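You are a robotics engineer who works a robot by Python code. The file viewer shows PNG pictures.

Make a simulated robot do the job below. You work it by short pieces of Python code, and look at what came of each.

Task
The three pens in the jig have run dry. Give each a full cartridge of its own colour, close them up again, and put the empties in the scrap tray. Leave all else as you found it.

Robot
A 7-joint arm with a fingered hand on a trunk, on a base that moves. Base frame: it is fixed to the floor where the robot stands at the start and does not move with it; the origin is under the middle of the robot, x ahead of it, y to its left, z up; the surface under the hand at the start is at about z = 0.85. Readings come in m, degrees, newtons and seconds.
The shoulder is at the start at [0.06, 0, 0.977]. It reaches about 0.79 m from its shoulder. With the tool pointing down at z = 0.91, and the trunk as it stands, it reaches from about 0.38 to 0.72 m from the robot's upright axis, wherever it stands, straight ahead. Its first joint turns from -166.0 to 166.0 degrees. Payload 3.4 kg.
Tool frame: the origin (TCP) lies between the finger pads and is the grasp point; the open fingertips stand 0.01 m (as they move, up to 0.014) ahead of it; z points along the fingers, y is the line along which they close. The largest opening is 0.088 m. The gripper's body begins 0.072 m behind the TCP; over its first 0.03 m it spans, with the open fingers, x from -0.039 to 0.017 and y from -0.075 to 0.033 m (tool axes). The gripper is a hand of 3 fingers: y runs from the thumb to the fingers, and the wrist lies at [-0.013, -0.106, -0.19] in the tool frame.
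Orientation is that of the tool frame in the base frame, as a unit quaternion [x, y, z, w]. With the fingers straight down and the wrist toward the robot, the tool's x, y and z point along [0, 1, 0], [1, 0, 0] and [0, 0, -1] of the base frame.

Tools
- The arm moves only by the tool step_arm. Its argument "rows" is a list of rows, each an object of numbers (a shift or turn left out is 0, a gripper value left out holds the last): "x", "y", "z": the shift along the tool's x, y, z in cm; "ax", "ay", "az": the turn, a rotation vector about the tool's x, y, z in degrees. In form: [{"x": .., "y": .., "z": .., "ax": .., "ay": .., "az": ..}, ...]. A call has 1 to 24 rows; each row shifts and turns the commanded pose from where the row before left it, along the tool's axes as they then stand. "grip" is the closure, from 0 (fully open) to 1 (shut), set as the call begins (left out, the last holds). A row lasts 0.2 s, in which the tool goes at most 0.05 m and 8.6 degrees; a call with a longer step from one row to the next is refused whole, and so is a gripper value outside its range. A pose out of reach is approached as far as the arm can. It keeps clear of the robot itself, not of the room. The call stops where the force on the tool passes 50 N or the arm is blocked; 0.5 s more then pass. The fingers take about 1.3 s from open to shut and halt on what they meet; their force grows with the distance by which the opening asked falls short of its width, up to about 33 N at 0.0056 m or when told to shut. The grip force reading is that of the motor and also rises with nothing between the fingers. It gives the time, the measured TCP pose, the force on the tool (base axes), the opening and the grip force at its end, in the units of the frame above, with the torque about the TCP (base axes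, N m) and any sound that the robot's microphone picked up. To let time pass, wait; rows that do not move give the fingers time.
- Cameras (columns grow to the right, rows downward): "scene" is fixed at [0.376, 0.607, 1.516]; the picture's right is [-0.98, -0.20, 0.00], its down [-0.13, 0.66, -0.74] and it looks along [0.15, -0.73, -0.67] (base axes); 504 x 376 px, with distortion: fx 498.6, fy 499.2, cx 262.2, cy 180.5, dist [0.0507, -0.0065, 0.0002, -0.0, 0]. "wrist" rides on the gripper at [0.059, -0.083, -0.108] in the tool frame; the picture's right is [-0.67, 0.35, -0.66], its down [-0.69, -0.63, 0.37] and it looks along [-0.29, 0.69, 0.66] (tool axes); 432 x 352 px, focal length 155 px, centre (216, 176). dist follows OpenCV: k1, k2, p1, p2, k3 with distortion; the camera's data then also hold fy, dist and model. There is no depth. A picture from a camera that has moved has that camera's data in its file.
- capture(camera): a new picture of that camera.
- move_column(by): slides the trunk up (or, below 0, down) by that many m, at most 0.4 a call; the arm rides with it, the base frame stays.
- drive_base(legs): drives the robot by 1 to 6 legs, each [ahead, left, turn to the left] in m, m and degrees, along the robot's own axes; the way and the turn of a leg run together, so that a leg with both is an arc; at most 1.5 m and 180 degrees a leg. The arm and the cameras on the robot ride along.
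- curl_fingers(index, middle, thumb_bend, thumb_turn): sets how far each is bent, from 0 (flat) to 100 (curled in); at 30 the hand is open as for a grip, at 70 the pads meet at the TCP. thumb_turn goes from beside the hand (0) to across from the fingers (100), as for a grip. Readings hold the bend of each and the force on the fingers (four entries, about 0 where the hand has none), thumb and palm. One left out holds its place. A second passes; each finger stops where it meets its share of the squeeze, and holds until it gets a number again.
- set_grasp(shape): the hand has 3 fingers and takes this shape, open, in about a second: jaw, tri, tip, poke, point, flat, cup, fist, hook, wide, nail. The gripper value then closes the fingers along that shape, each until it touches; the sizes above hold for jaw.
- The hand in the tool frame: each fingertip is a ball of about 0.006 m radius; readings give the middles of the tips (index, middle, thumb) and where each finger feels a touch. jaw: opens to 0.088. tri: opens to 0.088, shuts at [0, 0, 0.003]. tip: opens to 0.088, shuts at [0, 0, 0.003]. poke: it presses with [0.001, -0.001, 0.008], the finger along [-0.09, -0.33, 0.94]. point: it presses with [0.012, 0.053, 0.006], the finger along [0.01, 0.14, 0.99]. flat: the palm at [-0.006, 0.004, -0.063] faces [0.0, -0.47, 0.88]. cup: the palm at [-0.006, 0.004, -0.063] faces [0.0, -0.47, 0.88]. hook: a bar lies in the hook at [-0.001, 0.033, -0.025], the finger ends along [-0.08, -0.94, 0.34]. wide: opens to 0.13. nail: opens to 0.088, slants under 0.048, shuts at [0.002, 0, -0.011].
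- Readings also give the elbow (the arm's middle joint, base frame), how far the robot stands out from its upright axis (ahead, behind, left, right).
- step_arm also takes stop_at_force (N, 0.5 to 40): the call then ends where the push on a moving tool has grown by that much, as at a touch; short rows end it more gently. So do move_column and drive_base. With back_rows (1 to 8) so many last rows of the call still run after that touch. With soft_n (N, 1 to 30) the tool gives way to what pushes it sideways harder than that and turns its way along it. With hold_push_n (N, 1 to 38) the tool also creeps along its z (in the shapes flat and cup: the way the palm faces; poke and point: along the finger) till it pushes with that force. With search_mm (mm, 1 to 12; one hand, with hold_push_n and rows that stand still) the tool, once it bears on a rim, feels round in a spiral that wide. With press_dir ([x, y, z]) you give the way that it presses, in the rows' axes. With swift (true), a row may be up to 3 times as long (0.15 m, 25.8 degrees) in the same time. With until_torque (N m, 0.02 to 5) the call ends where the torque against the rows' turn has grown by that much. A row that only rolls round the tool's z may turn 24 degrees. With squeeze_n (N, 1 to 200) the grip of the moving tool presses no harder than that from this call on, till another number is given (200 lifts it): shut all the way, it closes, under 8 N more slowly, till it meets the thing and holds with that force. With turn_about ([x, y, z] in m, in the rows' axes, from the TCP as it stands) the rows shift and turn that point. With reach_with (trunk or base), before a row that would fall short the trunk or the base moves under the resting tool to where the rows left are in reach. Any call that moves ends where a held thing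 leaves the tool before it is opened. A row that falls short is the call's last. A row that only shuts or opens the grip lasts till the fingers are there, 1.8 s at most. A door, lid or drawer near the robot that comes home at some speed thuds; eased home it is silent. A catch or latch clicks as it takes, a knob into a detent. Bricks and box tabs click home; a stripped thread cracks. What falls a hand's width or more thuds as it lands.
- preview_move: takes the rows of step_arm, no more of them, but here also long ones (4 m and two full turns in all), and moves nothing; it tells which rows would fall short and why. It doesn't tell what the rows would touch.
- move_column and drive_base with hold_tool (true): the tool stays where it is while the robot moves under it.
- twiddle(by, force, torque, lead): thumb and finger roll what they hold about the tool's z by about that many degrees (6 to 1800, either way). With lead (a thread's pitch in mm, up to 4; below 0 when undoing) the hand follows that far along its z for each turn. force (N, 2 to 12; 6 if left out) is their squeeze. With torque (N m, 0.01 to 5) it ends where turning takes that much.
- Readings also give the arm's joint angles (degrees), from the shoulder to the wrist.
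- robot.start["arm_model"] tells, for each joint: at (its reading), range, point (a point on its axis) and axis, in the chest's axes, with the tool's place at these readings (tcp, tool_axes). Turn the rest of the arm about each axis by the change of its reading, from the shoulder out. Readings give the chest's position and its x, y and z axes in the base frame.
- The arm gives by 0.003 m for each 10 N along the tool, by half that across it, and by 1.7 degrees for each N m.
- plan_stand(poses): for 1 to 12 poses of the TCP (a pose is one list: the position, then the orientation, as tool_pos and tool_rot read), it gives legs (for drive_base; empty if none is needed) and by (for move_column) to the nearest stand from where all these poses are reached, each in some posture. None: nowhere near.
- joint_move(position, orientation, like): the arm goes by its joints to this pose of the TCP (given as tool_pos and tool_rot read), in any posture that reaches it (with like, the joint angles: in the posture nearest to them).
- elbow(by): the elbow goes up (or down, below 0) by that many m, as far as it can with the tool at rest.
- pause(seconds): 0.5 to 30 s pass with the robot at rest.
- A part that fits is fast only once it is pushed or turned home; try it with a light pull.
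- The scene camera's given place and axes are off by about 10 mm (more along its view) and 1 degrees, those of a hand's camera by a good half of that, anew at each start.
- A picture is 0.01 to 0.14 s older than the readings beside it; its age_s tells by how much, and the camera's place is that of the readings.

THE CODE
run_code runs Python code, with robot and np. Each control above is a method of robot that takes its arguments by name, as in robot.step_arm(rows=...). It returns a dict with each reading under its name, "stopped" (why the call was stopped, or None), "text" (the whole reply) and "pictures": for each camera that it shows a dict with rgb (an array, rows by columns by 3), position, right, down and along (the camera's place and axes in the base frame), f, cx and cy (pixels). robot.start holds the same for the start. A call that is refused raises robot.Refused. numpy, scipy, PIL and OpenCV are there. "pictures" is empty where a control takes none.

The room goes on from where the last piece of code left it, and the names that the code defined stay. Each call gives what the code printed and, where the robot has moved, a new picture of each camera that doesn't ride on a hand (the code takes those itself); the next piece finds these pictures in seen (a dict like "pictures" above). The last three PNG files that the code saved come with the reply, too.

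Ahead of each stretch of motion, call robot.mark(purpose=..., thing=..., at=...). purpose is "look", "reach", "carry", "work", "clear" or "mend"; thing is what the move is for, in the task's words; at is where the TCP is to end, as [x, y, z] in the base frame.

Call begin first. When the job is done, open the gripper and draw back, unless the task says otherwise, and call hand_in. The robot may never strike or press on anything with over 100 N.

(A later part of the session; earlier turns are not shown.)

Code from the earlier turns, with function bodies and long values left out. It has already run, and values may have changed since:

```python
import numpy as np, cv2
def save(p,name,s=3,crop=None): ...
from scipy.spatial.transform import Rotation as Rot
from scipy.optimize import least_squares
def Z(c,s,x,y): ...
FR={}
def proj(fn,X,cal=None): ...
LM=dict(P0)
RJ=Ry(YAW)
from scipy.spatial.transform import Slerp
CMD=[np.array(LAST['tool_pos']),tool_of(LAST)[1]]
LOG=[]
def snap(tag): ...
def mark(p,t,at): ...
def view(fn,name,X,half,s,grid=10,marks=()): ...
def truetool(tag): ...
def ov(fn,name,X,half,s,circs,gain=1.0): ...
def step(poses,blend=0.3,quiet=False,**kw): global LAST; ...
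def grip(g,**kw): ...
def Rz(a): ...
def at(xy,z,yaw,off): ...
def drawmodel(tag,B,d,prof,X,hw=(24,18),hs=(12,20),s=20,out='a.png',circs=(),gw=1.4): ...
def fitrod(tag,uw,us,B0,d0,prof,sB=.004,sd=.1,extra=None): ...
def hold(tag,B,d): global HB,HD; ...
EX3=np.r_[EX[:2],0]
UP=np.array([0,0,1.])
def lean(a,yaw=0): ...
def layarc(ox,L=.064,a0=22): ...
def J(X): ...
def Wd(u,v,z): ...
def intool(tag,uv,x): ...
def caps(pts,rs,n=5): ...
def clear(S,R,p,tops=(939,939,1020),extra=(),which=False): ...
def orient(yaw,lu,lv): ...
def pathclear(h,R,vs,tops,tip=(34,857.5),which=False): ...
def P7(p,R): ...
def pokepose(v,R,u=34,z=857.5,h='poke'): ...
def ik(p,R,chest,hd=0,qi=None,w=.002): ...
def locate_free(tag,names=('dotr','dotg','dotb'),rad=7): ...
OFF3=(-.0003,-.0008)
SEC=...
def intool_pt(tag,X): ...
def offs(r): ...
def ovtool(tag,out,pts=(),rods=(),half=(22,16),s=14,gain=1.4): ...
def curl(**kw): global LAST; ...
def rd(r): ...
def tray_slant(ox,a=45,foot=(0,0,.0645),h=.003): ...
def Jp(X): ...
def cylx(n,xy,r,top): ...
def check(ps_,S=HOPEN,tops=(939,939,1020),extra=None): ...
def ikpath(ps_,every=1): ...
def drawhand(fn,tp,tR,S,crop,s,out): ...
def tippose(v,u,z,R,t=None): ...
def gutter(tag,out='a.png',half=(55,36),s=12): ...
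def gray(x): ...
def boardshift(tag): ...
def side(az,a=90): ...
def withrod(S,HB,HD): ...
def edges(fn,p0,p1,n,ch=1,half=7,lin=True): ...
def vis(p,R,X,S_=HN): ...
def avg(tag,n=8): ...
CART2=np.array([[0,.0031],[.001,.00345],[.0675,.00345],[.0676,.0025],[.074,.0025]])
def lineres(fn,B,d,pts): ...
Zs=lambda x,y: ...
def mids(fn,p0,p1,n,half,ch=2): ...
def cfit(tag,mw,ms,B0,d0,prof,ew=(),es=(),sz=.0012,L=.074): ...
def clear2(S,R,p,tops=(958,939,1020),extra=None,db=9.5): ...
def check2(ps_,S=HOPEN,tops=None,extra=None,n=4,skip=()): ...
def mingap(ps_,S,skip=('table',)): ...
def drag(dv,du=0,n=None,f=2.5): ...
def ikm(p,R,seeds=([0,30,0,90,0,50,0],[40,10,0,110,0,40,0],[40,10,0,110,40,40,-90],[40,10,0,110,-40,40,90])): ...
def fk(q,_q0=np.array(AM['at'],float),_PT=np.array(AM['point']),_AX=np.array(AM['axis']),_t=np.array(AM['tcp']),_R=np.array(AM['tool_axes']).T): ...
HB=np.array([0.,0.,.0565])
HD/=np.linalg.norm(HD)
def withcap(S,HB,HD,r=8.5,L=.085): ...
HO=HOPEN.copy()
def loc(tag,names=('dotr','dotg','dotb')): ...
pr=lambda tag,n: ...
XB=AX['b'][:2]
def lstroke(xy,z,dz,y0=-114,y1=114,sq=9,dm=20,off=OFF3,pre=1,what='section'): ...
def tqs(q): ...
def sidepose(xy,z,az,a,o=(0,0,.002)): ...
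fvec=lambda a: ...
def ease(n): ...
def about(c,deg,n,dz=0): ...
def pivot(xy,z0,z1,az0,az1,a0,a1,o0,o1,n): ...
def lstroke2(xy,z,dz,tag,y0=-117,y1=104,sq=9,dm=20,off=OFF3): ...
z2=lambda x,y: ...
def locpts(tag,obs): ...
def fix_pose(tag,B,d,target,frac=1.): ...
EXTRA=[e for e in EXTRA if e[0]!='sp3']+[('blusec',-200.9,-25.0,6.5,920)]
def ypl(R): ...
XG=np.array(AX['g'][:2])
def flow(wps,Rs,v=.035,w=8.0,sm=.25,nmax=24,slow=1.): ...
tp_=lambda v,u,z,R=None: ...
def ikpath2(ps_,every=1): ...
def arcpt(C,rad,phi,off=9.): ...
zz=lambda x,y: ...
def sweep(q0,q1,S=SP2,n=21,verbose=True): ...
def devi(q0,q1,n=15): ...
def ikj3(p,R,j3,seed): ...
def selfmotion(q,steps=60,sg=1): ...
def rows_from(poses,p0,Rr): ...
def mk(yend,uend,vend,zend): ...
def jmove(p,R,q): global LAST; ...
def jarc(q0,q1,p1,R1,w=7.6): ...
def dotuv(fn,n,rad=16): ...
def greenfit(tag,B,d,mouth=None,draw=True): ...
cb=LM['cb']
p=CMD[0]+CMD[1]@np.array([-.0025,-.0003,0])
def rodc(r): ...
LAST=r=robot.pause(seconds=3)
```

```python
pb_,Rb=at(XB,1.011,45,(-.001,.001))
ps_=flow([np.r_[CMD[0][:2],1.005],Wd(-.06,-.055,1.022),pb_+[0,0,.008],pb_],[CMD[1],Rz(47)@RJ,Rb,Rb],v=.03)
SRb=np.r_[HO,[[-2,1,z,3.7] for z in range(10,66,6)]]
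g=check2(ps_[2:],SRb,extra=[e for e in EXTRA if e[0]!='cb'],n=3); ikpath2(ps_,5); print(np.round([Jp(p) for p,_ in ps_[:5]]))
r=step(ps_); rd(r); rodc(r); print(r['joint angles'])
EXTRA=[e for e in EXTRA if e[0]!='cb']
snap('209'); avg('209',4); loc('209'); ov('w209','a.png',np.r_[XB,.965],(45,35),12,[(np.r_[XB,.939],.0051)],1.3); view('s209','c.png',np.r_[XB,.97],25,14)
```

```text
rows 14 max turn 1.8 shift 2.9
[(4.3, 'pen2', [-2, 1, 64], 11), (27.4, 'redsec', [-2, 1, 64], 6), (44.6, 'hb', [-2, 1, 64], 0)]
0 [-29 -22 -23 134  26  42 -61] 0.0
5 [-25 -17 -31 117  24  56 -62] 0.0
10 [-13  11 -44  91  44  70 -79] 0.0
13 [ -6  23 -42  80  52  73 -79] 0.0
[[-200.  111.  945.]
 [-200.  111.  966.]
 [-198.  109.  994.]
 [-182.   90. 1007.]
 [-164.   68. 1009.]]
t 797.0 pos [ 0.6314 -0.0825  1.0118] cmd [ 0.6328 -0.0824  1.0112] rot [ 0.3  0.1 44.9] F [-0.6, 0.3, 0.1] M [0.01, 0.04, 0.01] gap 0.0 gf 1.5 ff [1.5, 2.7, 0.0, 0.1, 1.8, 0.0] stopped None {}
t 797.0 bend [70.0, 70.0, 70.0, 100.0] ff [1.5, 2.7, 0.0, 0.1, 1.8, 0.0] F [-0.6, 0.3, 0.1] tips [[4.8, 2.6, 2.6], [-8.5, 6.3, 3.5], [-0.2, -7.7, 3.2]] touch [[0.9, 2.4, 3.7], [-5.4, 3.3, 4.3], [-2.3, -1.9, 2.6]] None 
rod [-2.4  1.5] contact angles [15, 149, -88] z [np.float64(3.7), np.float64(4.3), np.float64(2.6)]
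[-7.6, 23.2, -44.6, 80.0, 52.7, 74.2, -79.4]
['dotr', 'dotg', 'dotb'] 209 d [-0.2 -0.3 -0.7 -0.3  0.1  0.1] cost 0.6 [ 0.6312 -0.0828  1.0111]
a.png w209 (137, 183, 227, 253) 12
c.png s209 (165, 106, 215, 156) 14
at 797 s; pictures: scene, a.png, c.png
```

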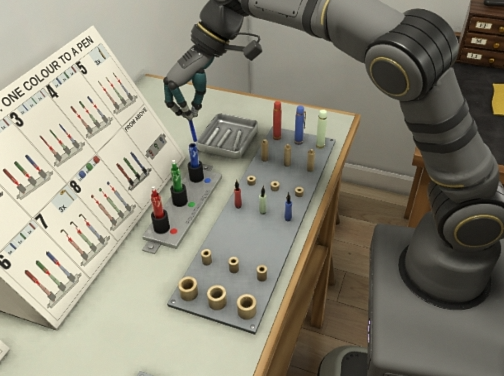

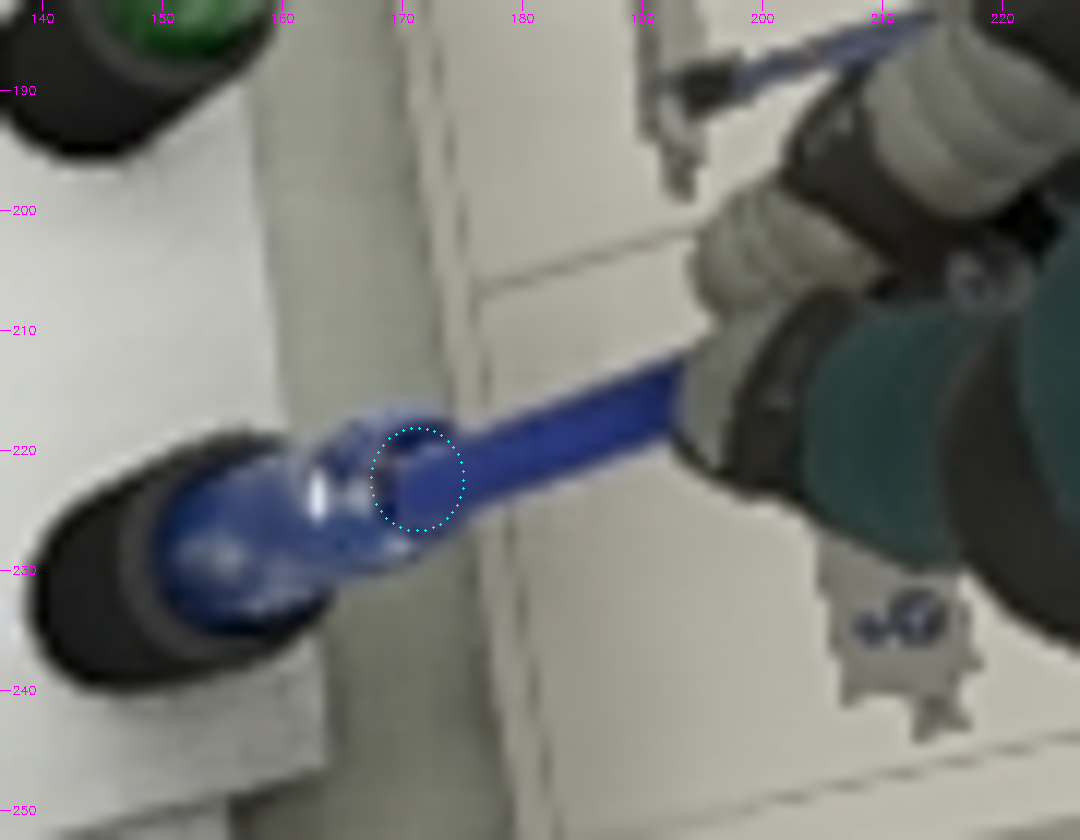

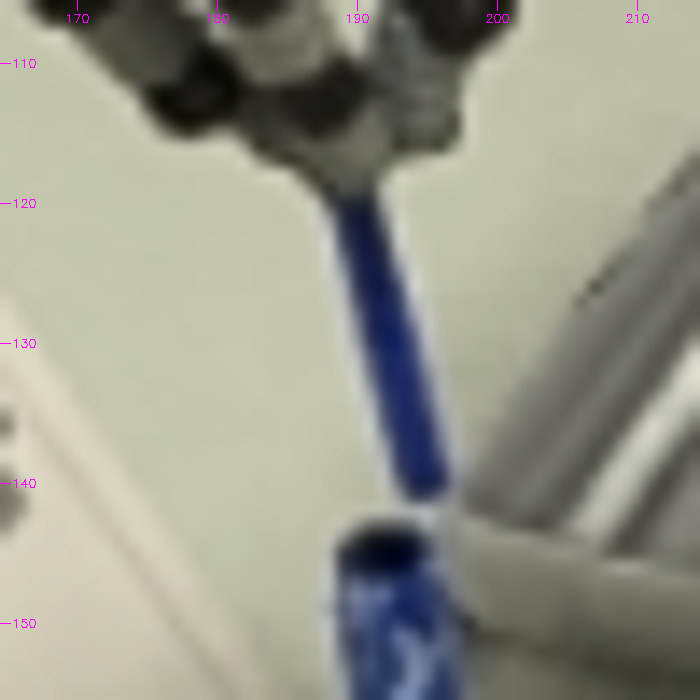

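```python
mw=mids('w209',(178,221),(190,216.7),4,7,ch=0)
ms=mids('s209',(190.2,122),(194.2,138),5,5,ch=0)
tp,tR=truetool('209')
B,d=cfit('209',mw,ms,tp+tR@np.array([0,0,.0625]),UP.copy(),CART2,ew=[(169.5,223.6)],es=[(194.8,141.5)],sz=.0015)
print(Jp(B)-Jp(np.r_[XB,0])); hold('209',B,d)
drawmodel('209',B,d,CART2,B+.015*d,hw=(35,28),hs=(14,24),s=14,circs=[(np.r_[XB,.939],.0051)])
```

```text
w209 widths [5.8 6.2 6.3 6.5]
s209 widths [3.4 3.6 3.7 3.7 3.6]
B [ 0.6287 -0.0839  0.9497] lean [5.6 0.3] res [-0.2 -0.1 -0.   0.1 -0.3  0.   0.2  0.2  0.2 -0.9  0.2] sd [0.39 0.43 0.83 0.79 0.83]
[ -5.6924  -2.3199 949.727 ]
in tool: foot [ 0.2 -2.6 61.4] axis [-0.048  0.082 -0.995]
c1.png w209 (143, 192, 213, 248) 14
c2.png s209 (179, 109, 207, 157) 14
at 797 s; pictures: a.png
```

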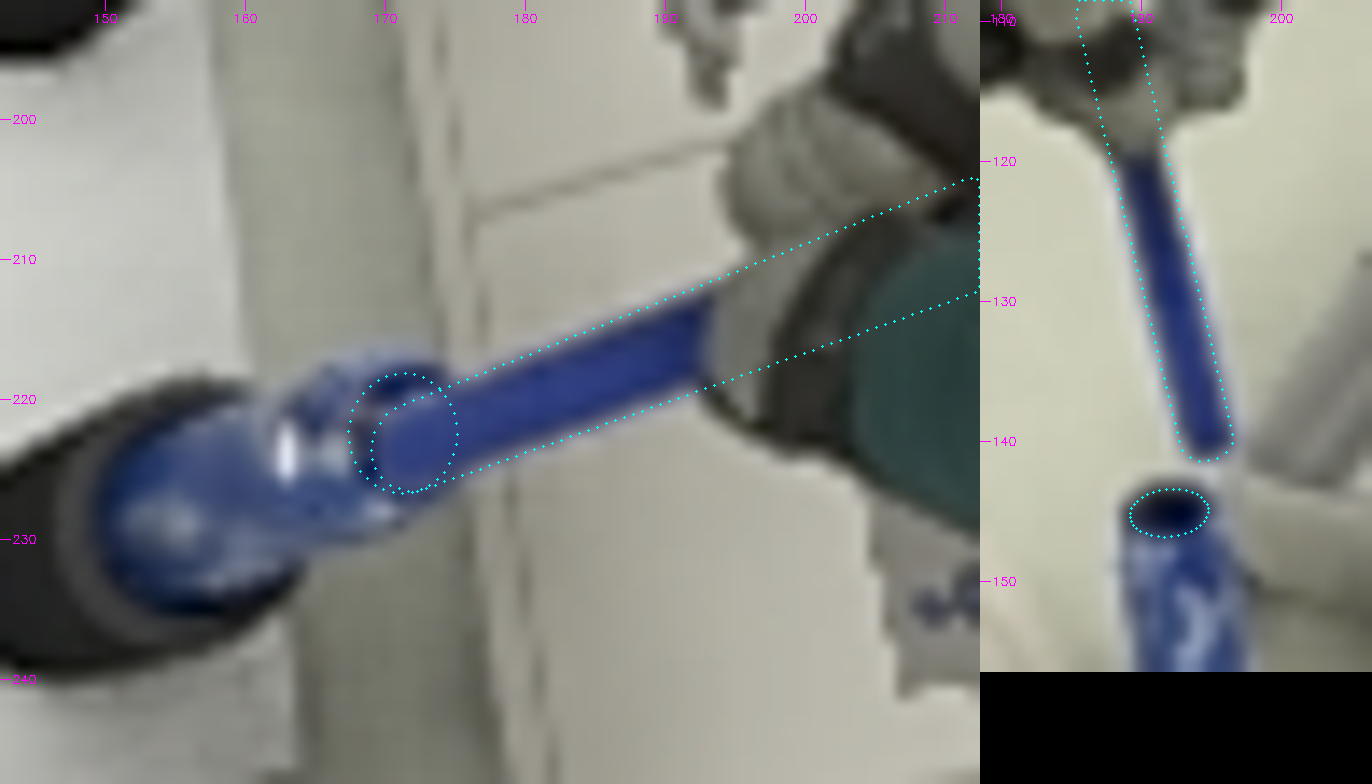

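```python
p,R=fix_pose('209',B,d,np.r_[XB,.9425],.9)
sl=Slerp([0,1],Rot.from_matrix([CMD[1],R]))
r=step([(CMD[0]+(p-CMD[0])*np.array([s,s,s*s]),sl(s).as_matrix()) for s in(.45,.85,1.)],blend=0); rd(r); rodc(r)
snap('210'); avg('210',4); loc('210')
B,d=np.r_[XB,.9425],UP.copy()
a,b=proj('w210',np.array([B+.016*d,B+.040*d])); mw=mids('w210',a,b,4,7,ch=0)
a,b=proj('s210',np.array([B+.009*d,B+.042*d])); ms=mids('s210',a,b,5,5,ch=0)
B,d=cfit('210',mw,ms,B,d,CART2,sz=.001); print(Jp(B)-Jp(np.r_[XB,0]))
drawmodel('210',B,d,CART2,B+.015*d,hw=(35,28),hs=(14,24),s=14,circs=[(np.r_[XB,.939],.0051)])
```

```text
t 798.0 pos [ 0.6337 -0.0816  1.0034] cmd [ 0.6334 -0.0813  1.004 ] rot [-1.9 -4.5 44.9] F [0.1, -0.7, -0.7] M [0.0, 0.0, -0.02] gap 0.0 gf 2.3 ff [1.4, 2.7, 0.0, 0.0, 1.8, 0.1] stopped None {}
t 798.0 bend [70.0, 70.0, 70.0, 100.0] ff [1.4, 2.7, 0.0, 0.0, 1.8, 0.1] F [0.1, -0.7, -0.7] tips [[4.8, 2.6, 2.6], [-8.5, 6.3, 3.5], [-0.2, -7.7, 3.2]] touch [[0.5, 1.6, 4.6], [-5.1, 4.1, 3.6], [-1.3, -1.5, 3.1]] None 
rod [-2.8  1.5] contact angles [1, 131, -63] z [np.float64(4.6), np.float64(3.6), np.float64(3.1)]
['dotr', 'dotg', 'dotb'] 210 d [ 0.  -0.2 -0.2 -0.1 -0.  -0.2] cost 0.2 [ 0.6337 -0.0818  1.0032]
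w210 widths [6.  6.3 6.3 5.1]
s210 widths [3.5 3.4 3.7 3.8 3.9]
B [ 0.636  -0.0827  0.9425] lean [0.5 2.1] res [-0.6  0.4  1.4 -0.9  0.1  0.1 -0.2 -0.3  0.3] sd [0.46 0.52 1.   0.82 1.  ]
[  1.2191   0.1021 942.4999]
c1.png w210 (144, 192, 214, 248) 14
c2.png s210 (176, 113, 204, 161) 14
at 798 s; pictures: scene, a.png
```

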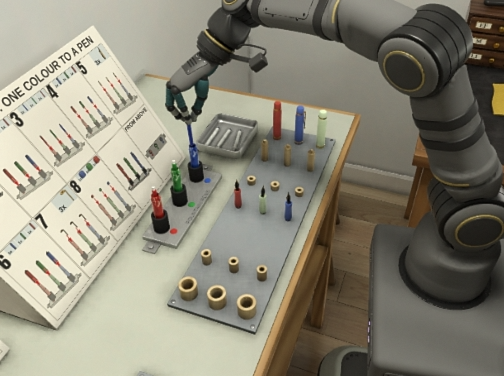

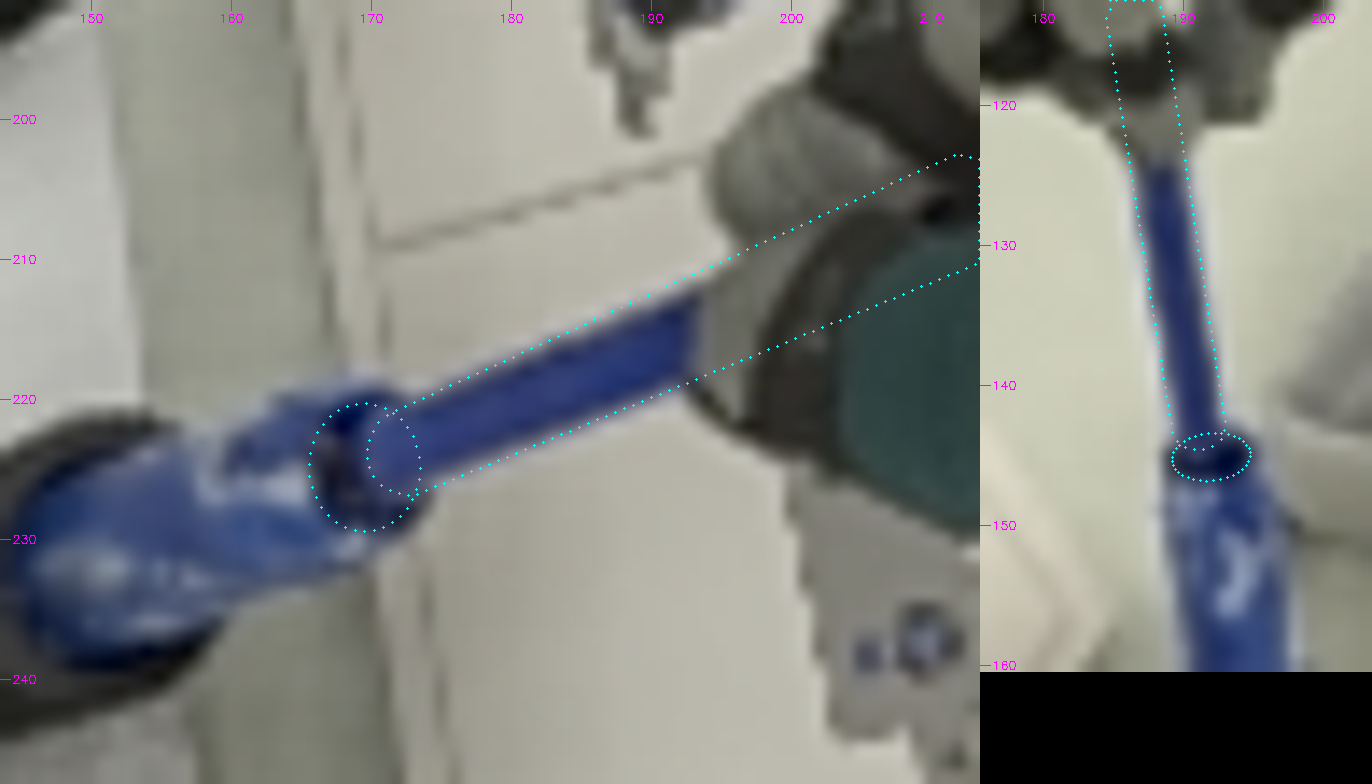

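```python
p=CMD[0]-.0013*EX3
r=step([(p-[0,0,z],CMD[1]) for z in(.0008,.004,.010)],stop_at_force=2.5,blend=0); rd(r); rodc(r)
snap('211'); avg('211',3); loc('211')
drawmodel('211',np.r_[XB,.9325],UP,CART2,B+.005*d,hw=(35,28),hs=(14,24),s=14,circs=[(np.r_[XB,.939],.0051)])
```

```text
t 799.1 pos [ 0.6308 -0.0803  0.9936] cmd [ 0.6321 -0.0811  0.994 ] rot [-1.9 -4.5 44.9] F [0.4, -0.2, -0.4] M [0.01, -0.04, 0.02] gap 0.0 gf 2.2 ff [1.4, 2.7, 0.1, 0.0, 1.8, 0.0] stopped None {}
t 799.1 bend [70.0, 70.0, 70.0, 100.0] ff [1.4, 2.7, 0.1, 0.0, 1.8, 0.0] F [0.4, -0.2, -0.4] tips [[4.8, 2.6, 2.6], [-8.5, 6.3, 3.5], [-0.2, -7.7, 3.2]] touch [[1.0, 2.5, 4.1], [-4.6, 4.3, 4.4], [-1.9, -2.1, 3.2]] None 
rod [-2.3  1.5] contact angles [17, 129, -83] z [np.float64(4.1), np.float64(4.4), np.float64(3.2)]
['dotr', 'dotg', 'dotb'] 211 d [-0.1  0.7 -0.2  0.1  0.   0.1] cost 0.4 [ 0.6307 -0.0796  0.9934]
c1.png w211 (145, 192, 215, 248) 14
c2.png s211 (176, 117, 204, 165) 14
at 799 s; pictures: scene, a.png
```

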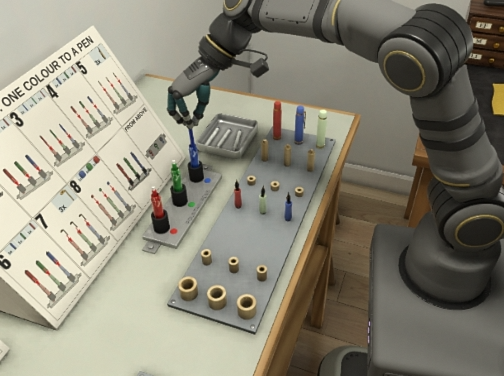

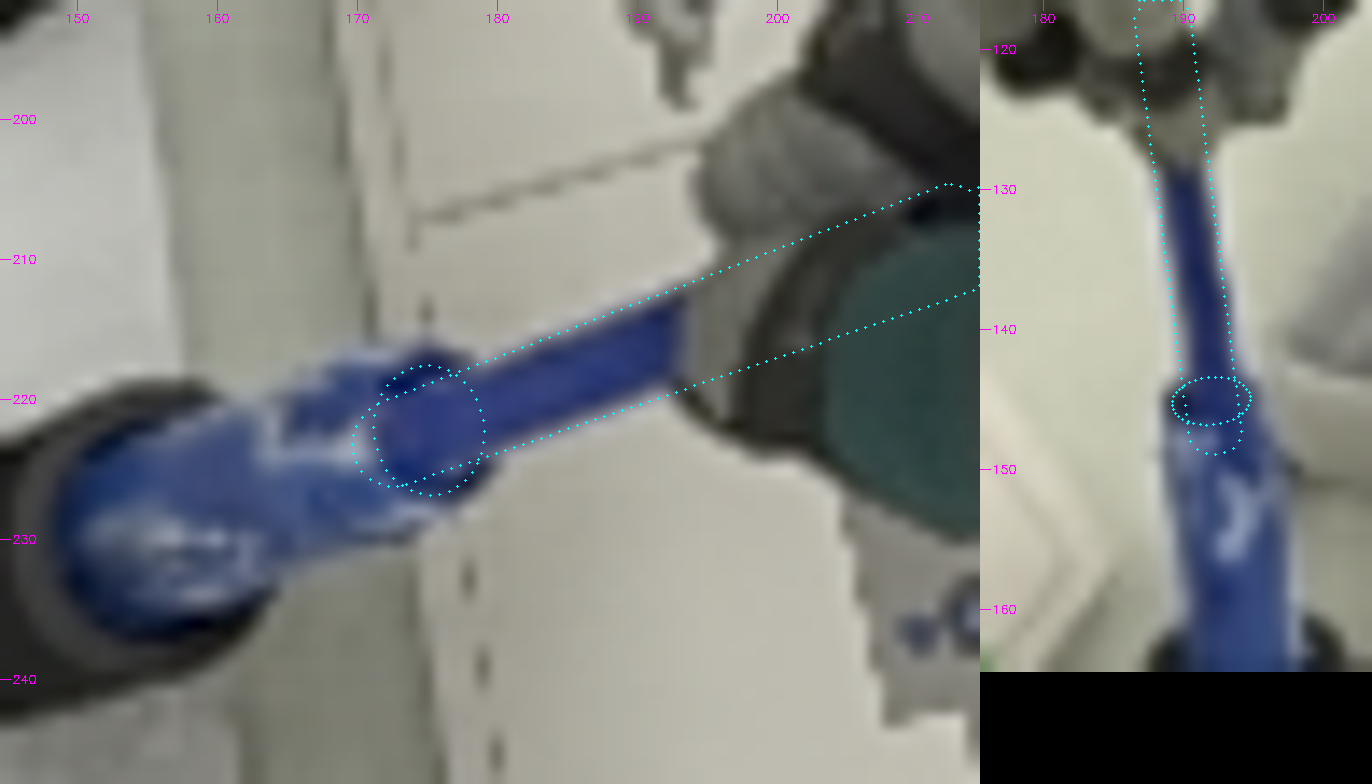

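```python
p=CMD[0]+.0005*EX3
r=step([(p-[0,0,z],CMD[1]) for z in(.008,.02,.032,.039)],stop_at_force=2.5); rd(r); rodc(r)
if not r['stopped']:
    mark('clear','full blue cartridge',CMD[0]+[0,0,.04])
    r=step([(CMD[0].copy(),CMD[1].copy())]*3+[(CMD[0]+[0,0,z],CMD[1]) for z in(.005,.018,.032)],grip=.72,squeeze_n=6.5); rd(r)
snap('212'); avg('212',3); loc('212'); save(FR['s212']['p'],'a.png',5,(130,110,310,260)); save(FR['w212']['p'],'b.png',2)
```

```text
t 801.4 pos [ 0.6337 -0.0817  0.9539] cmd [ 0.6329 -0.0813  0.9547] rot [-1.9 -4.5 44.9] F [0.5, -0.4, 0.0] M [-0.03, -0.01, -0.01] gap 0.0 gf 2.7 ff [1.5, 2.7, 0.0, 0.0, 1.9, 0.1] stopped None {}
t 801.4 bend [70.0, 70.0, 70.0, 100.0] ff [1.5, 2.7, 0.0, 0.0, 1.9, 0.1] F [0.5, -0.4, 0.0] tips [[4.8, 2.6, 2.6], [-8.5, 6.3, 3.5], [-0.2, -7.7, 3.2]] touch [[1.1, 1.7, 3.6], [-4.5, 4.1, 2.0], [-2.3, -2.0, 3.5]] None 
rod [-2.3  1.4] contact angles [5, 130, -90] z [np.float64(3.6), np.float64(2.0), np.float64(3.5)]
t 804.2 pos [ 0.6343 -0.0807  0.9853] cmd [ 0.6333 -0.0811  0.9863] rot [-1.9 -4.5 44.9] F [0.0, -0.2, -0.1] M [0.01, -0.02, 0.02] gap 0.0239 gf 0.0 ff [0.1, 0.1, 0.0, 0.0, 0.1, 0.1] stopped None {}
t 804.2 bend [59.0, 59.0, 60.0, 100.0] ff [0.1, 0.1, 0.0, 0.0, 0.1, 0.1] F [0.0, -0.2, -0.1] tips [[4.6, 17.4, 3.1], [-9.8, 17.6, 2.3], [0.2, -18.8, 3.5]] touch [] None 
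['dotr', 'dotg', 'dotb'] 212 d [ 0.2 -0.9 -0.1 -0.3 -0.1  0. ] cost 0.6 [ 0.6345 -0.0816  0.9852]
at 804 s; pictures: scene, a.png, b.png
```

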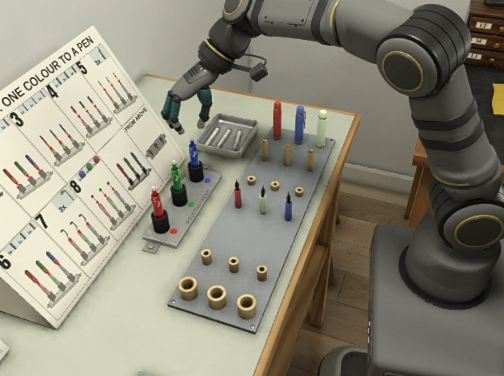

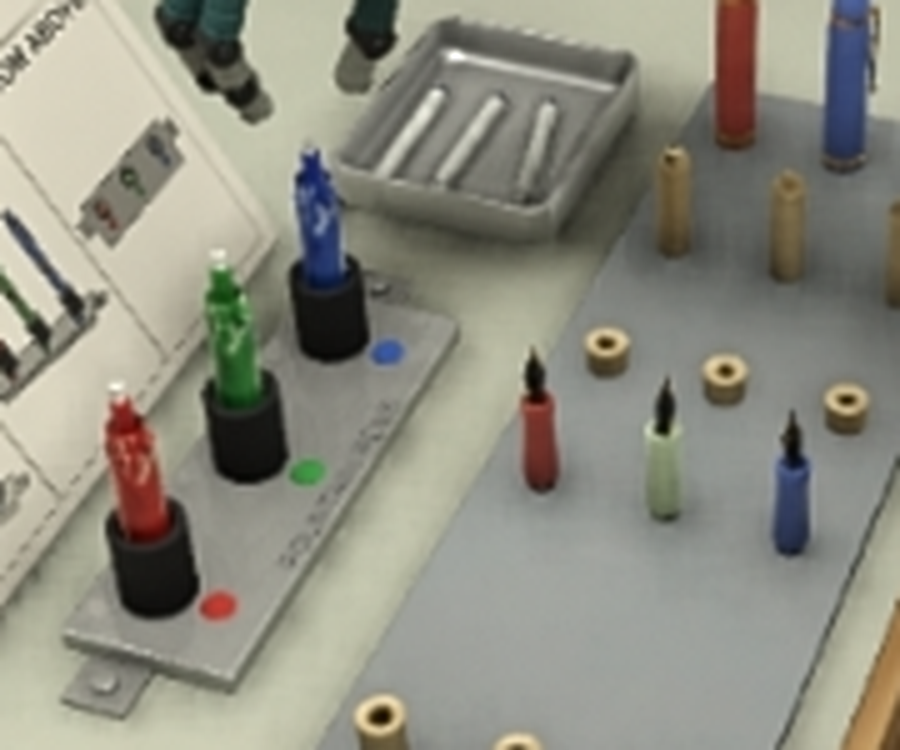

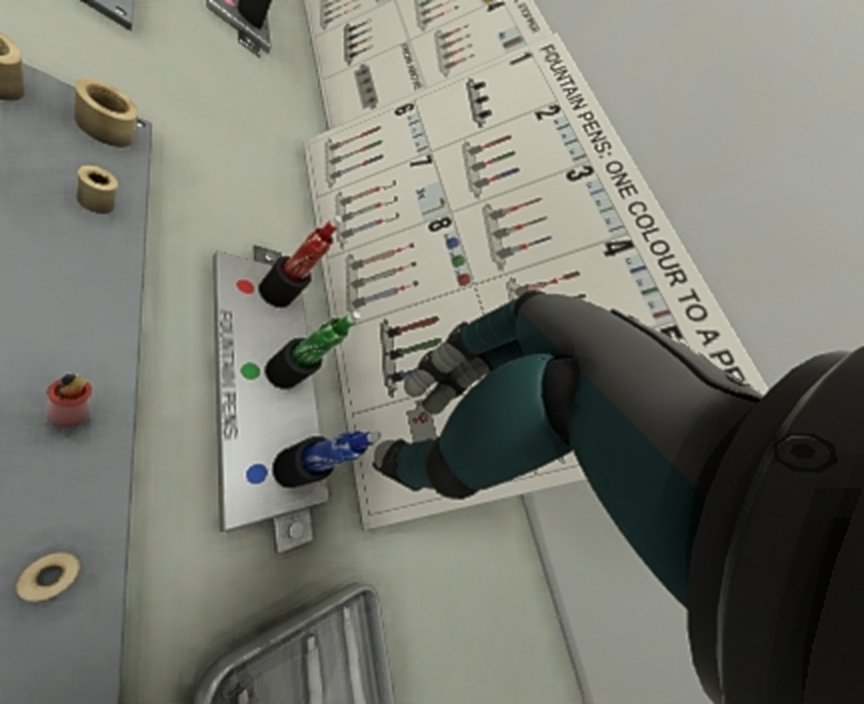

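```python
TOPS=[958,958,958]
sp=LM['sp2']
for yw in(55,70,85):
    print(yw,end=' '); check2([at(sp[:2],.880,yw,OFF3)],HO,skip=('grnsec',),n=3)
pg,Rg=at(sp[:2],.8815,60,OFF3)
ps_=flow([np.r_[CMD[0][:2]-.02*EX3[:2],.988],np.r_[pg[:2]+.01*EX3[:2],.97],np.r_[pg[:2],.93],pg],[CMD[1],Rg,Rg,Rg],v=.03)
g=check2(ps_,HO,n=4); ikpath2(ps_,5); assert g>5
mark('reach','green pen section',pg)
r=step(ps_); print(r['joint angles'])
snap('213'); avg('213',3)
obs=[(n,dotuv('w213',n,10)) for n in('dotr','dotg','dotb') if 10<proj('w213',LM[n])[0][1]<342]; print(obs)
locpts('213',obs); tp,tR=truetool('213')
save(FR['w213']['p'],'b.png',2)
drawmodel('213',np.r_[sp[:2],.857],UP,SEC,np.r_[sp[:2],.878],hw=(32,24),hs=(14,24),s=14)
intool_pt('213',np.r_[sp[:2],.879])
```

```text
55 [(14.6, 'redsec', [-10, 28, -46], 0), (15.0, 'plate', [5, 21, 2], 0), (21.3, 'blusec', [0, -26, -47], 0)]
70 [(15.0, 'plate', [5, 21, 2], 0), (22.0, 'table', [5, 21, 2], 0), (22.3, 'redsec', [-10, 28, -46], 0)]
85 [(15.0, 'plate', [5, 21, 2], 0), (22.0, 'table', [5, 21, 2], 0), (27.4, 'sr2', [0, -31, -7], 0)]
rows 11 max turn 3.3 shift 2.7
[(6.2, 'grnsec', [0, -25, -52], 10), (16.5, 'plate', [5, 21, 2], 10), (17.2, 'redsec', [-10, 28, -46], 10), (23.0, 'pen2', [-9, 19, 2], 0)]
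0 [ -9  18 -42  92  55  65 -88] 0.0
5 [-15  -6 -39 116  36  62 -89] 0.0
10 [ -15   -1  -41  129   46   53 -106] 0.0
t 806.8 pos [ 0.49   -0.0125  0.8821] cmd [ 0.4912 -0.0128  0.8817] rot [-0.2  0.  59.8] F [0.1, -0.1, 0.6] M [-0.01, -0.01, 0.03] gap 0.0239 gf 0.1 ff [0.0, 0.0, 0.1, 0.0, 0.0, 0.1] stopped None {}
[-14.9, -1.9, -41.3, 129.4, 45.7, 52.5, -105.9]
[('dotr', (np.float64(254.5), np.float64(170.5))), ('dotg', (np.float64(261.2325024925224), np.float64(209.02652043868395))), ('dotb', (np.float64(271.0189293361884), np.float64(260.13781584582443)))]
213 d [ 2.8 -0.7 -0.8  1.8  0.3 -3.2] res [ 0.3  0.3  0.2  0.4 -0.9 -0.4]
c1.png w213 (170, 187, 234, 235) 14
c2.png s213 (248, 180, 276, 228) 14
in tool [ 0.7 -1.3  2.3]
at 807 s; pictures: scene, b.png, a.png
```

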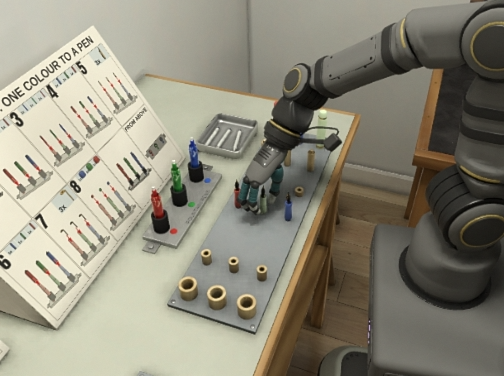

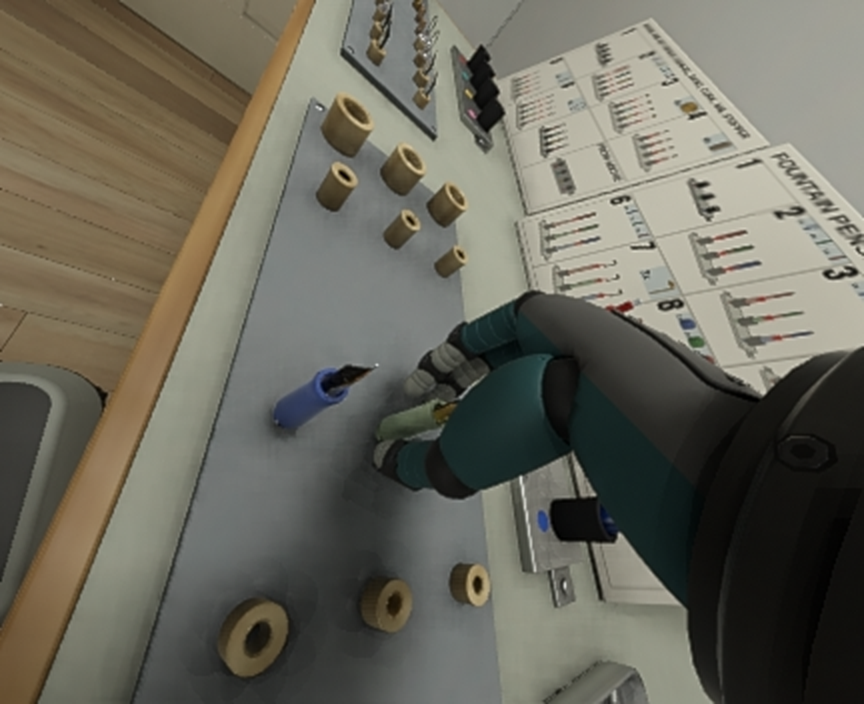

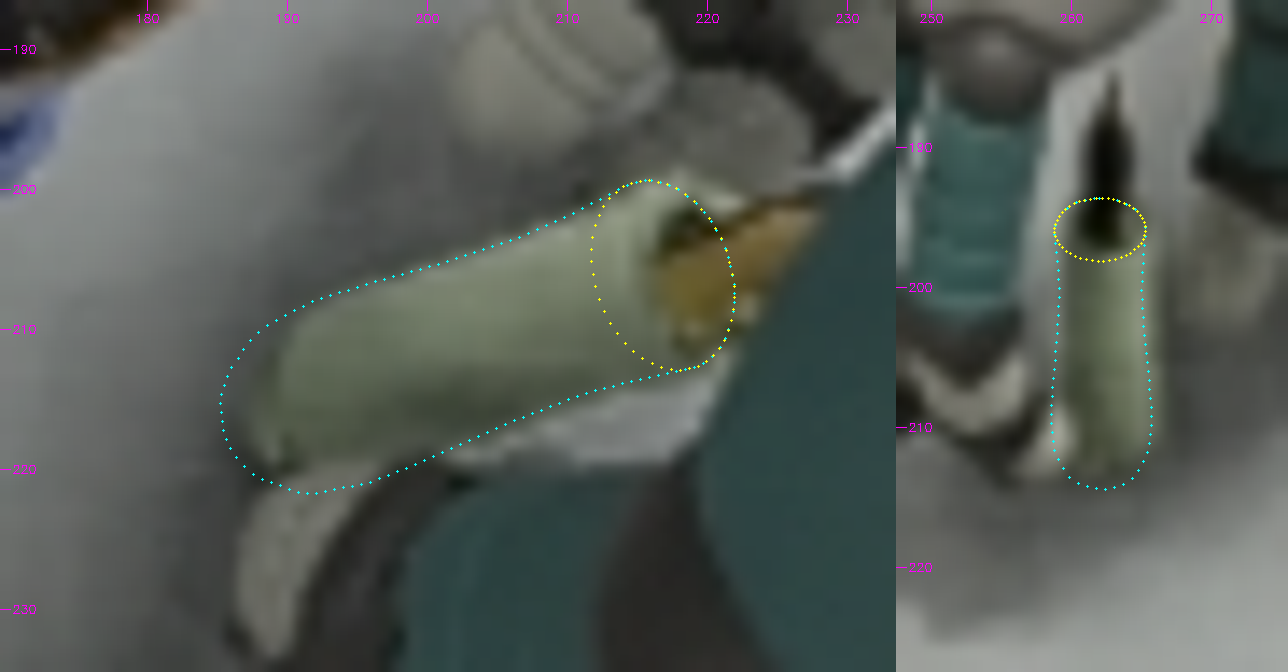

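```python
def ringuv(fn,n,rad=7):
    """centre of the dark hole of a ring"""
    im=FR[fn]['p']['rgb'].astype(float).mean(2); u,v=proj(fn,LM[n])[0]; x0,y0_=int(u-rad),int(v-rad); w=im[y0_:y0_+2*rad+2,x0:x0+2*rad+2]
    th=(np.percentile(w,8)+np.percentile(w,80))/2; lab,k=__import__('scipy.ndimage').ndimage.label(w<th); l=lab[rad,rad] or lab[rad+1,rad+1]; yy,xx=np.nonzero(lab==l); return (x0+xx.mean(),y0_+yy.mean())
FR['w213']['d']=np.zeros(6)
for n in('sr1','sr2','sr3','ring3','ring2'): print(n,np.round(proj('w213',LM[n])[0],1),np.round(ringuv('w213',n,9),1))
locpts('213',[('sr1',(238.2,292.0)),('sr2',ringuv('w213','sr2',9)),('sr3',ringuv('w213','sr3',12)),('dotb',dotuv('w213','dotb',10)),('ring3',ringuv('w213','ring3',9))])
c=(170,187); zz=lambda x,y:Z(c,14,x,y); c2=(248,180); z2=lambda x,y:Z(c2,14,x-896,y)
uw=[zz(320,300),zz(430,265),zz(560,225),zz(640,180),zz(520,425),zz(620,385),zz(700,368),zz(255,410),zz(280,465)]
us=[z2(1150,300),z2(1155,420),z2(1105,478),z2(1060,300),z2(1148,225),z2(1100,192)]
B,d=fitrod('213',uw,us,np.r_[sp[:2],.858],UP,SEC,sB=(.002,.002,.002)); hold('213',B,d); intool_pt('213',B+.02*d)
drawmodel('213',B,d,SEC,np.r_[sp[:2],.878],hw=(32,24),hs=(14,24),s=14)
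```

```text
sr1 [238.  292.6] [238.3 291.8]
sr2 [196.6 302.9] [196.7 301.6]
sr3 [129.  319.6] [128.4 319. ]
ring3 [177.8  55.7] [177.5  55.2]
ring2 [206.1  79.3] [205.8  78.9]
213 d [ 0.4 -0.6 -0.5  1.9  0.9 -0.1] res [-0.   0.2 -0.1  0.8  0.1 -0.2 -0.1 -0.4  0.  -0. ]
B [ 0.4908 -0.0134  0.8588] lean deg [0.1 0.1] res [ 0.4  0.1  0.   0.4  0.1  0.1  0.3 -0.1  0.2  0.2 -0.1 -0.3  0.2 -0.1 -0.1] sd [0.48 0.36 0.58 0.93 0.66]
in tool: foot [-0.5 -0.  22.8] axis [-0.     0.002 -1.   ]
in tool [-0.5  0.   2.8]
c1.png w213 (172, 187, 236, 235) 14
c2.png s213 (248, 180, 276, 228) 14
at 807 s; pictures: a.png
```

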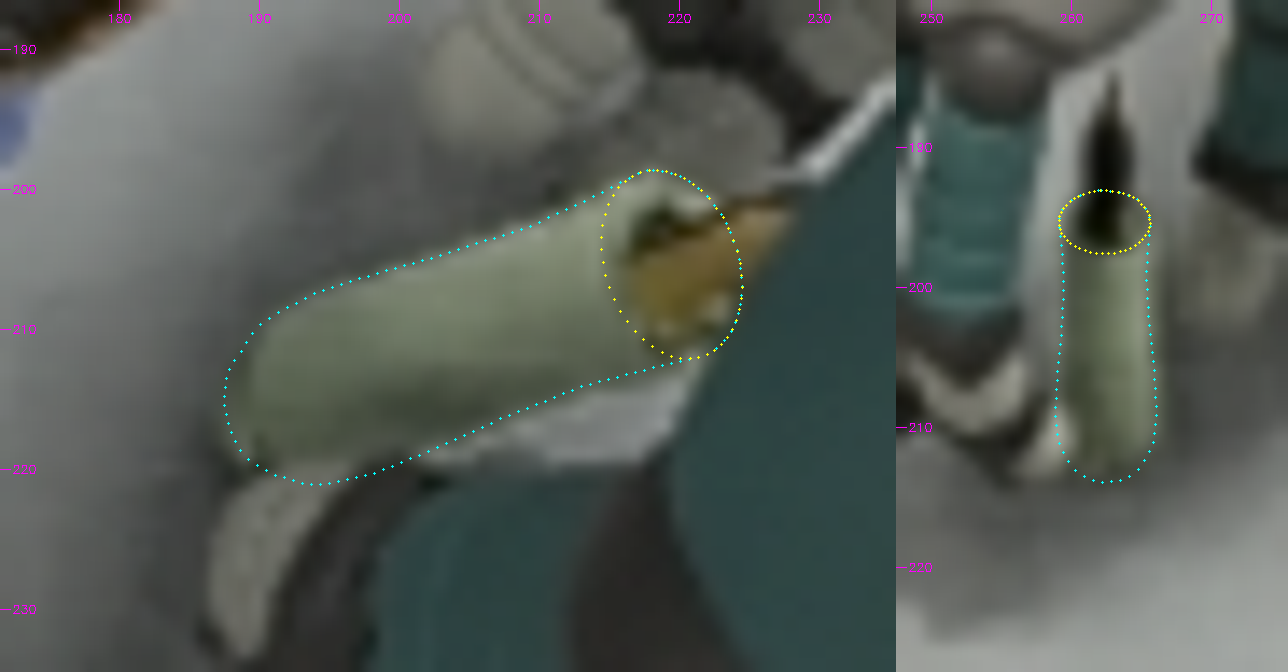

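```python
r=grip(1.0,squeeze_n=6.5); rd(r); rodc(r)
mark('carry','green pen section',np.r_[XG,.962])
r=step([(CMD[0]+[0,0,z],CMD[1]) for z in(.005,.014,.022)],stop_at_force=4); rd(r)
EXTRA=[e for e in EXTRA if e[0]!='grnsec']
if not r['stopped'] and r['finger forces'][4]>2:
    ph,Rh=at(XG,.986,50,(-.001,0))
    ps_=flow([np.r_[CMD[0][:2],.965],np.r_[ph[:2]-.06*EX3[:2],.998],ph+[0,0,.01],ph],[CMD[1],Rz(52)@RJ,Rh,Rh],v=.03)
    SS=np.r_[HO,[[-1,0,z,6.5] for z in(-30,-15,0,10,17)]]
    g=check2(ps_[1:],SS,n=4,skip=('pen1',)); ikpath2(ps_,5); print(np.round([Jp(p) for p,_ in ps_[-5:]])); assert g>10
    r=step(ps_); rd(r); rodc(r)
    snap('214'); avg('214',4); loc('214'); tp,tR=truetool('214')
    drawmodel('214',tp+tR@HB,tR@HD,SEC,tp-[0,0,.02],hw=(36,26),hs=(14,24),s=14,circs=[(np.r_[XG,.939],.0051),(np.r_[XG,.9575],.0025)])
```

```text
t 808.6 pos [ 0.4898 -0.0127  0.8822] cmd [ 0.4912 -0.0128  0.8817] rot [-0.3 -0.1 59.8] F [-0.3, -0.2, -0.8] M [0.05, 0.0, -0.05] gap 0.0068 gf 4.7 ff [2.4, 1.9, 0.0, 0.0, 3.9, 0.0] stopped None {}
t 808.6 bend [69.0, 68.0, 67.0, 100.0] ff [2.4, 1.9, 0.0, 0.0, 3.9, 0.0] F [-0.3, -0.2, -0.8] tips [[5.3, 8.1, 3.3], [-9.6, 8.4, 2.9], [0.0, -9.3, 3.5]] touch [[1.9, 5.1, 3.2], [-6.3, 5.3, 3.3], [-2.6, -5.9, 2.5]] None 
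rod [-2.3  1. ] contact angles [44, 133, -92] z [np.float64(3.2), np.float64(3.3), np.float64(2.5)]
t 810.1 pos [ 0.4904 -0.0144  0.9036] cmd [ 0.491  -0.0133  0.9037] rot [-0.2  0.  59.8] F [-0.3, 0.0, -0.3] M [0.02, -0.02, -0.03] gap 0.0067 gf 4.8 ff [2.1, 2.0, 0.0, 0.1, 3.5, 0.0] stopped None {}
t 810.1 bend [69.0, 68.0, 67.0, 100.0] ff [2.1, 2.0, 0.0, 0.1, 3.5, 0.0] F [-0.3, 0.0, -0.3] tips [[5.3, 8.1, 3.3], [-9.6, 8.4, 2.9], [0.0, -9.3, 3.5]] touch [[2.2, 5.0, 2.7], [-5.7, 6.0, 2.7], [0.2, -5.6, 2.8]] None 
rows 10 max turn 2.3 shift 2.9
[(21.2, 'redsec', [-9, 22, 0], 0), (30.0, 'blusec', [0, -22, 2], 0), (43.6, 'pen0', [5, 28, -4], 8), (47.8, 'pen2', [0, -29, -5], 8)]
0 [-15  -6 -40 127  40  55 -99] 0.0
5 [-15   4 -36 103  40  63 -79] 0.0
9 [-11  20 -35  86  49  65 -78] 0.0
[[-72.  -3. 993.]
 [-45.   0. 997.]
 [-20.   1. 996.]
 [ -5.   1. 991.]
 [ -1.   1. 986.]]
t 812.6 pos [ 0.6457 -0.0134  0.9863] cmd [ 0.6459 -0.0131  0.9861] rot [ 0.1 -0.3 50.2] F [0.2, -0.1, -1.0] M [0.02, 0.01, 0.0] gap 0.0067 gf 6.4 ff [2.3, 2.8, 0.0, 0.0, 5.2, 0.0] stopped None {}
t 812.6 bend [68.0, 68.0, 67.0, 100.0] ff [2.3, 2.8, 0.0, 0.0, 5.2, 0.0] F [0.2, -0.1, -1.0] tips [[5.3, 8.1, 3.3], [-10.1, 8.9, 2.6], [1.1, -8.7, 2.1]] touch [[2.2, 5.0, 3.1], [-6.1, 6.3, 2.7], [-0.9, -5.5, 2.9]] None 
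rod [-1.9  1.5] contact angles [41, 131, -82] z [np.float64(3.1), np.float64(2.7), np.float64(2.9)]
['dotr', 'dotg', 'dotb'] 214 d [ 0.9 -0.  -0.5 -0.1 -0.2  0.2] cost 0.8 [ 0.6466 -0.0134  0.9858]
c1.png w214 (157, 188, 229, 240) 14
c2.png s214 (158, 132, 186, 180) 14
at 813 s; pictures: scene, a.png
```

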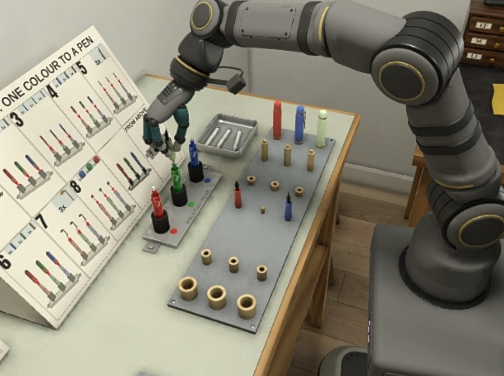

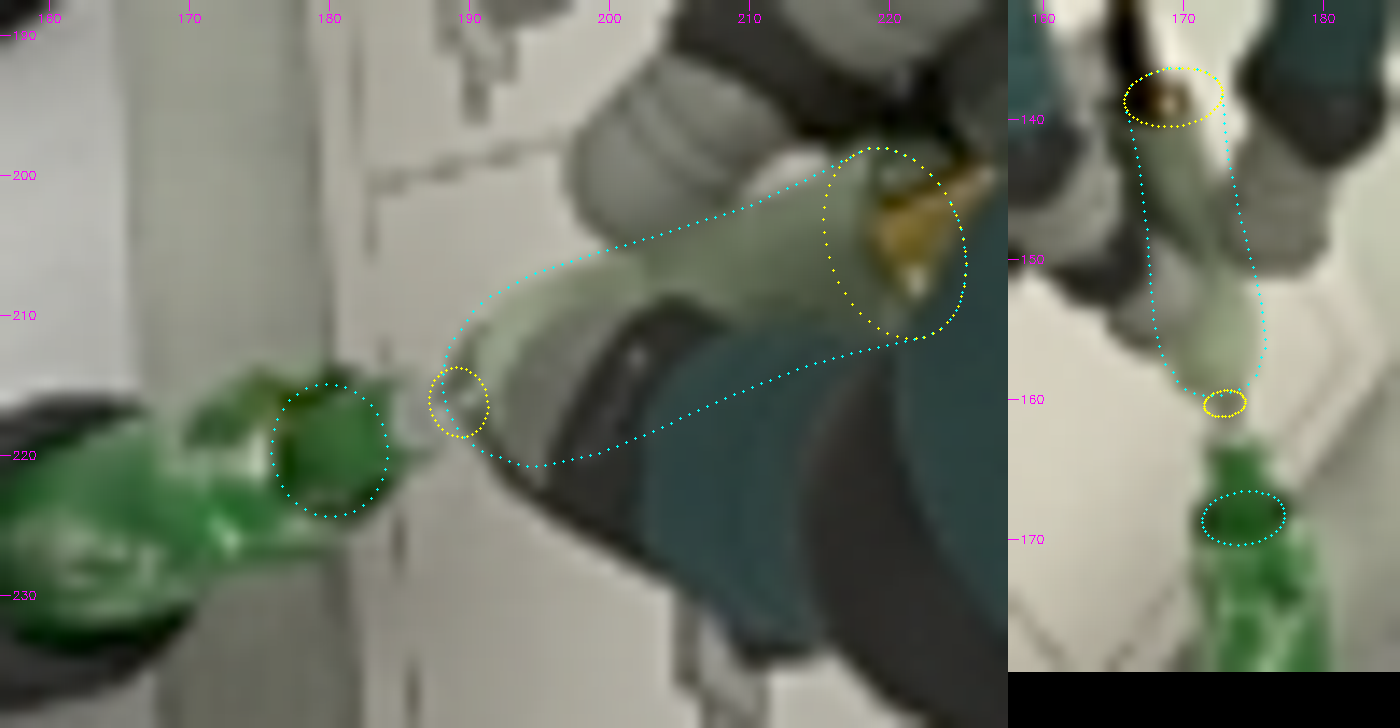

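```python
ov('s214','a.png',np.r_[XG,.975],(12,22),24,[],0.8); ov('w214','b.png',np.r_[XG,.975],(26,18),22,[],1.3)
```

```text
a.png s214 (159, 130, 183, 174) 24
b.png w214 (173, 194, 225, 230) 22
at 813 s; pictures: a.png, b.png
```

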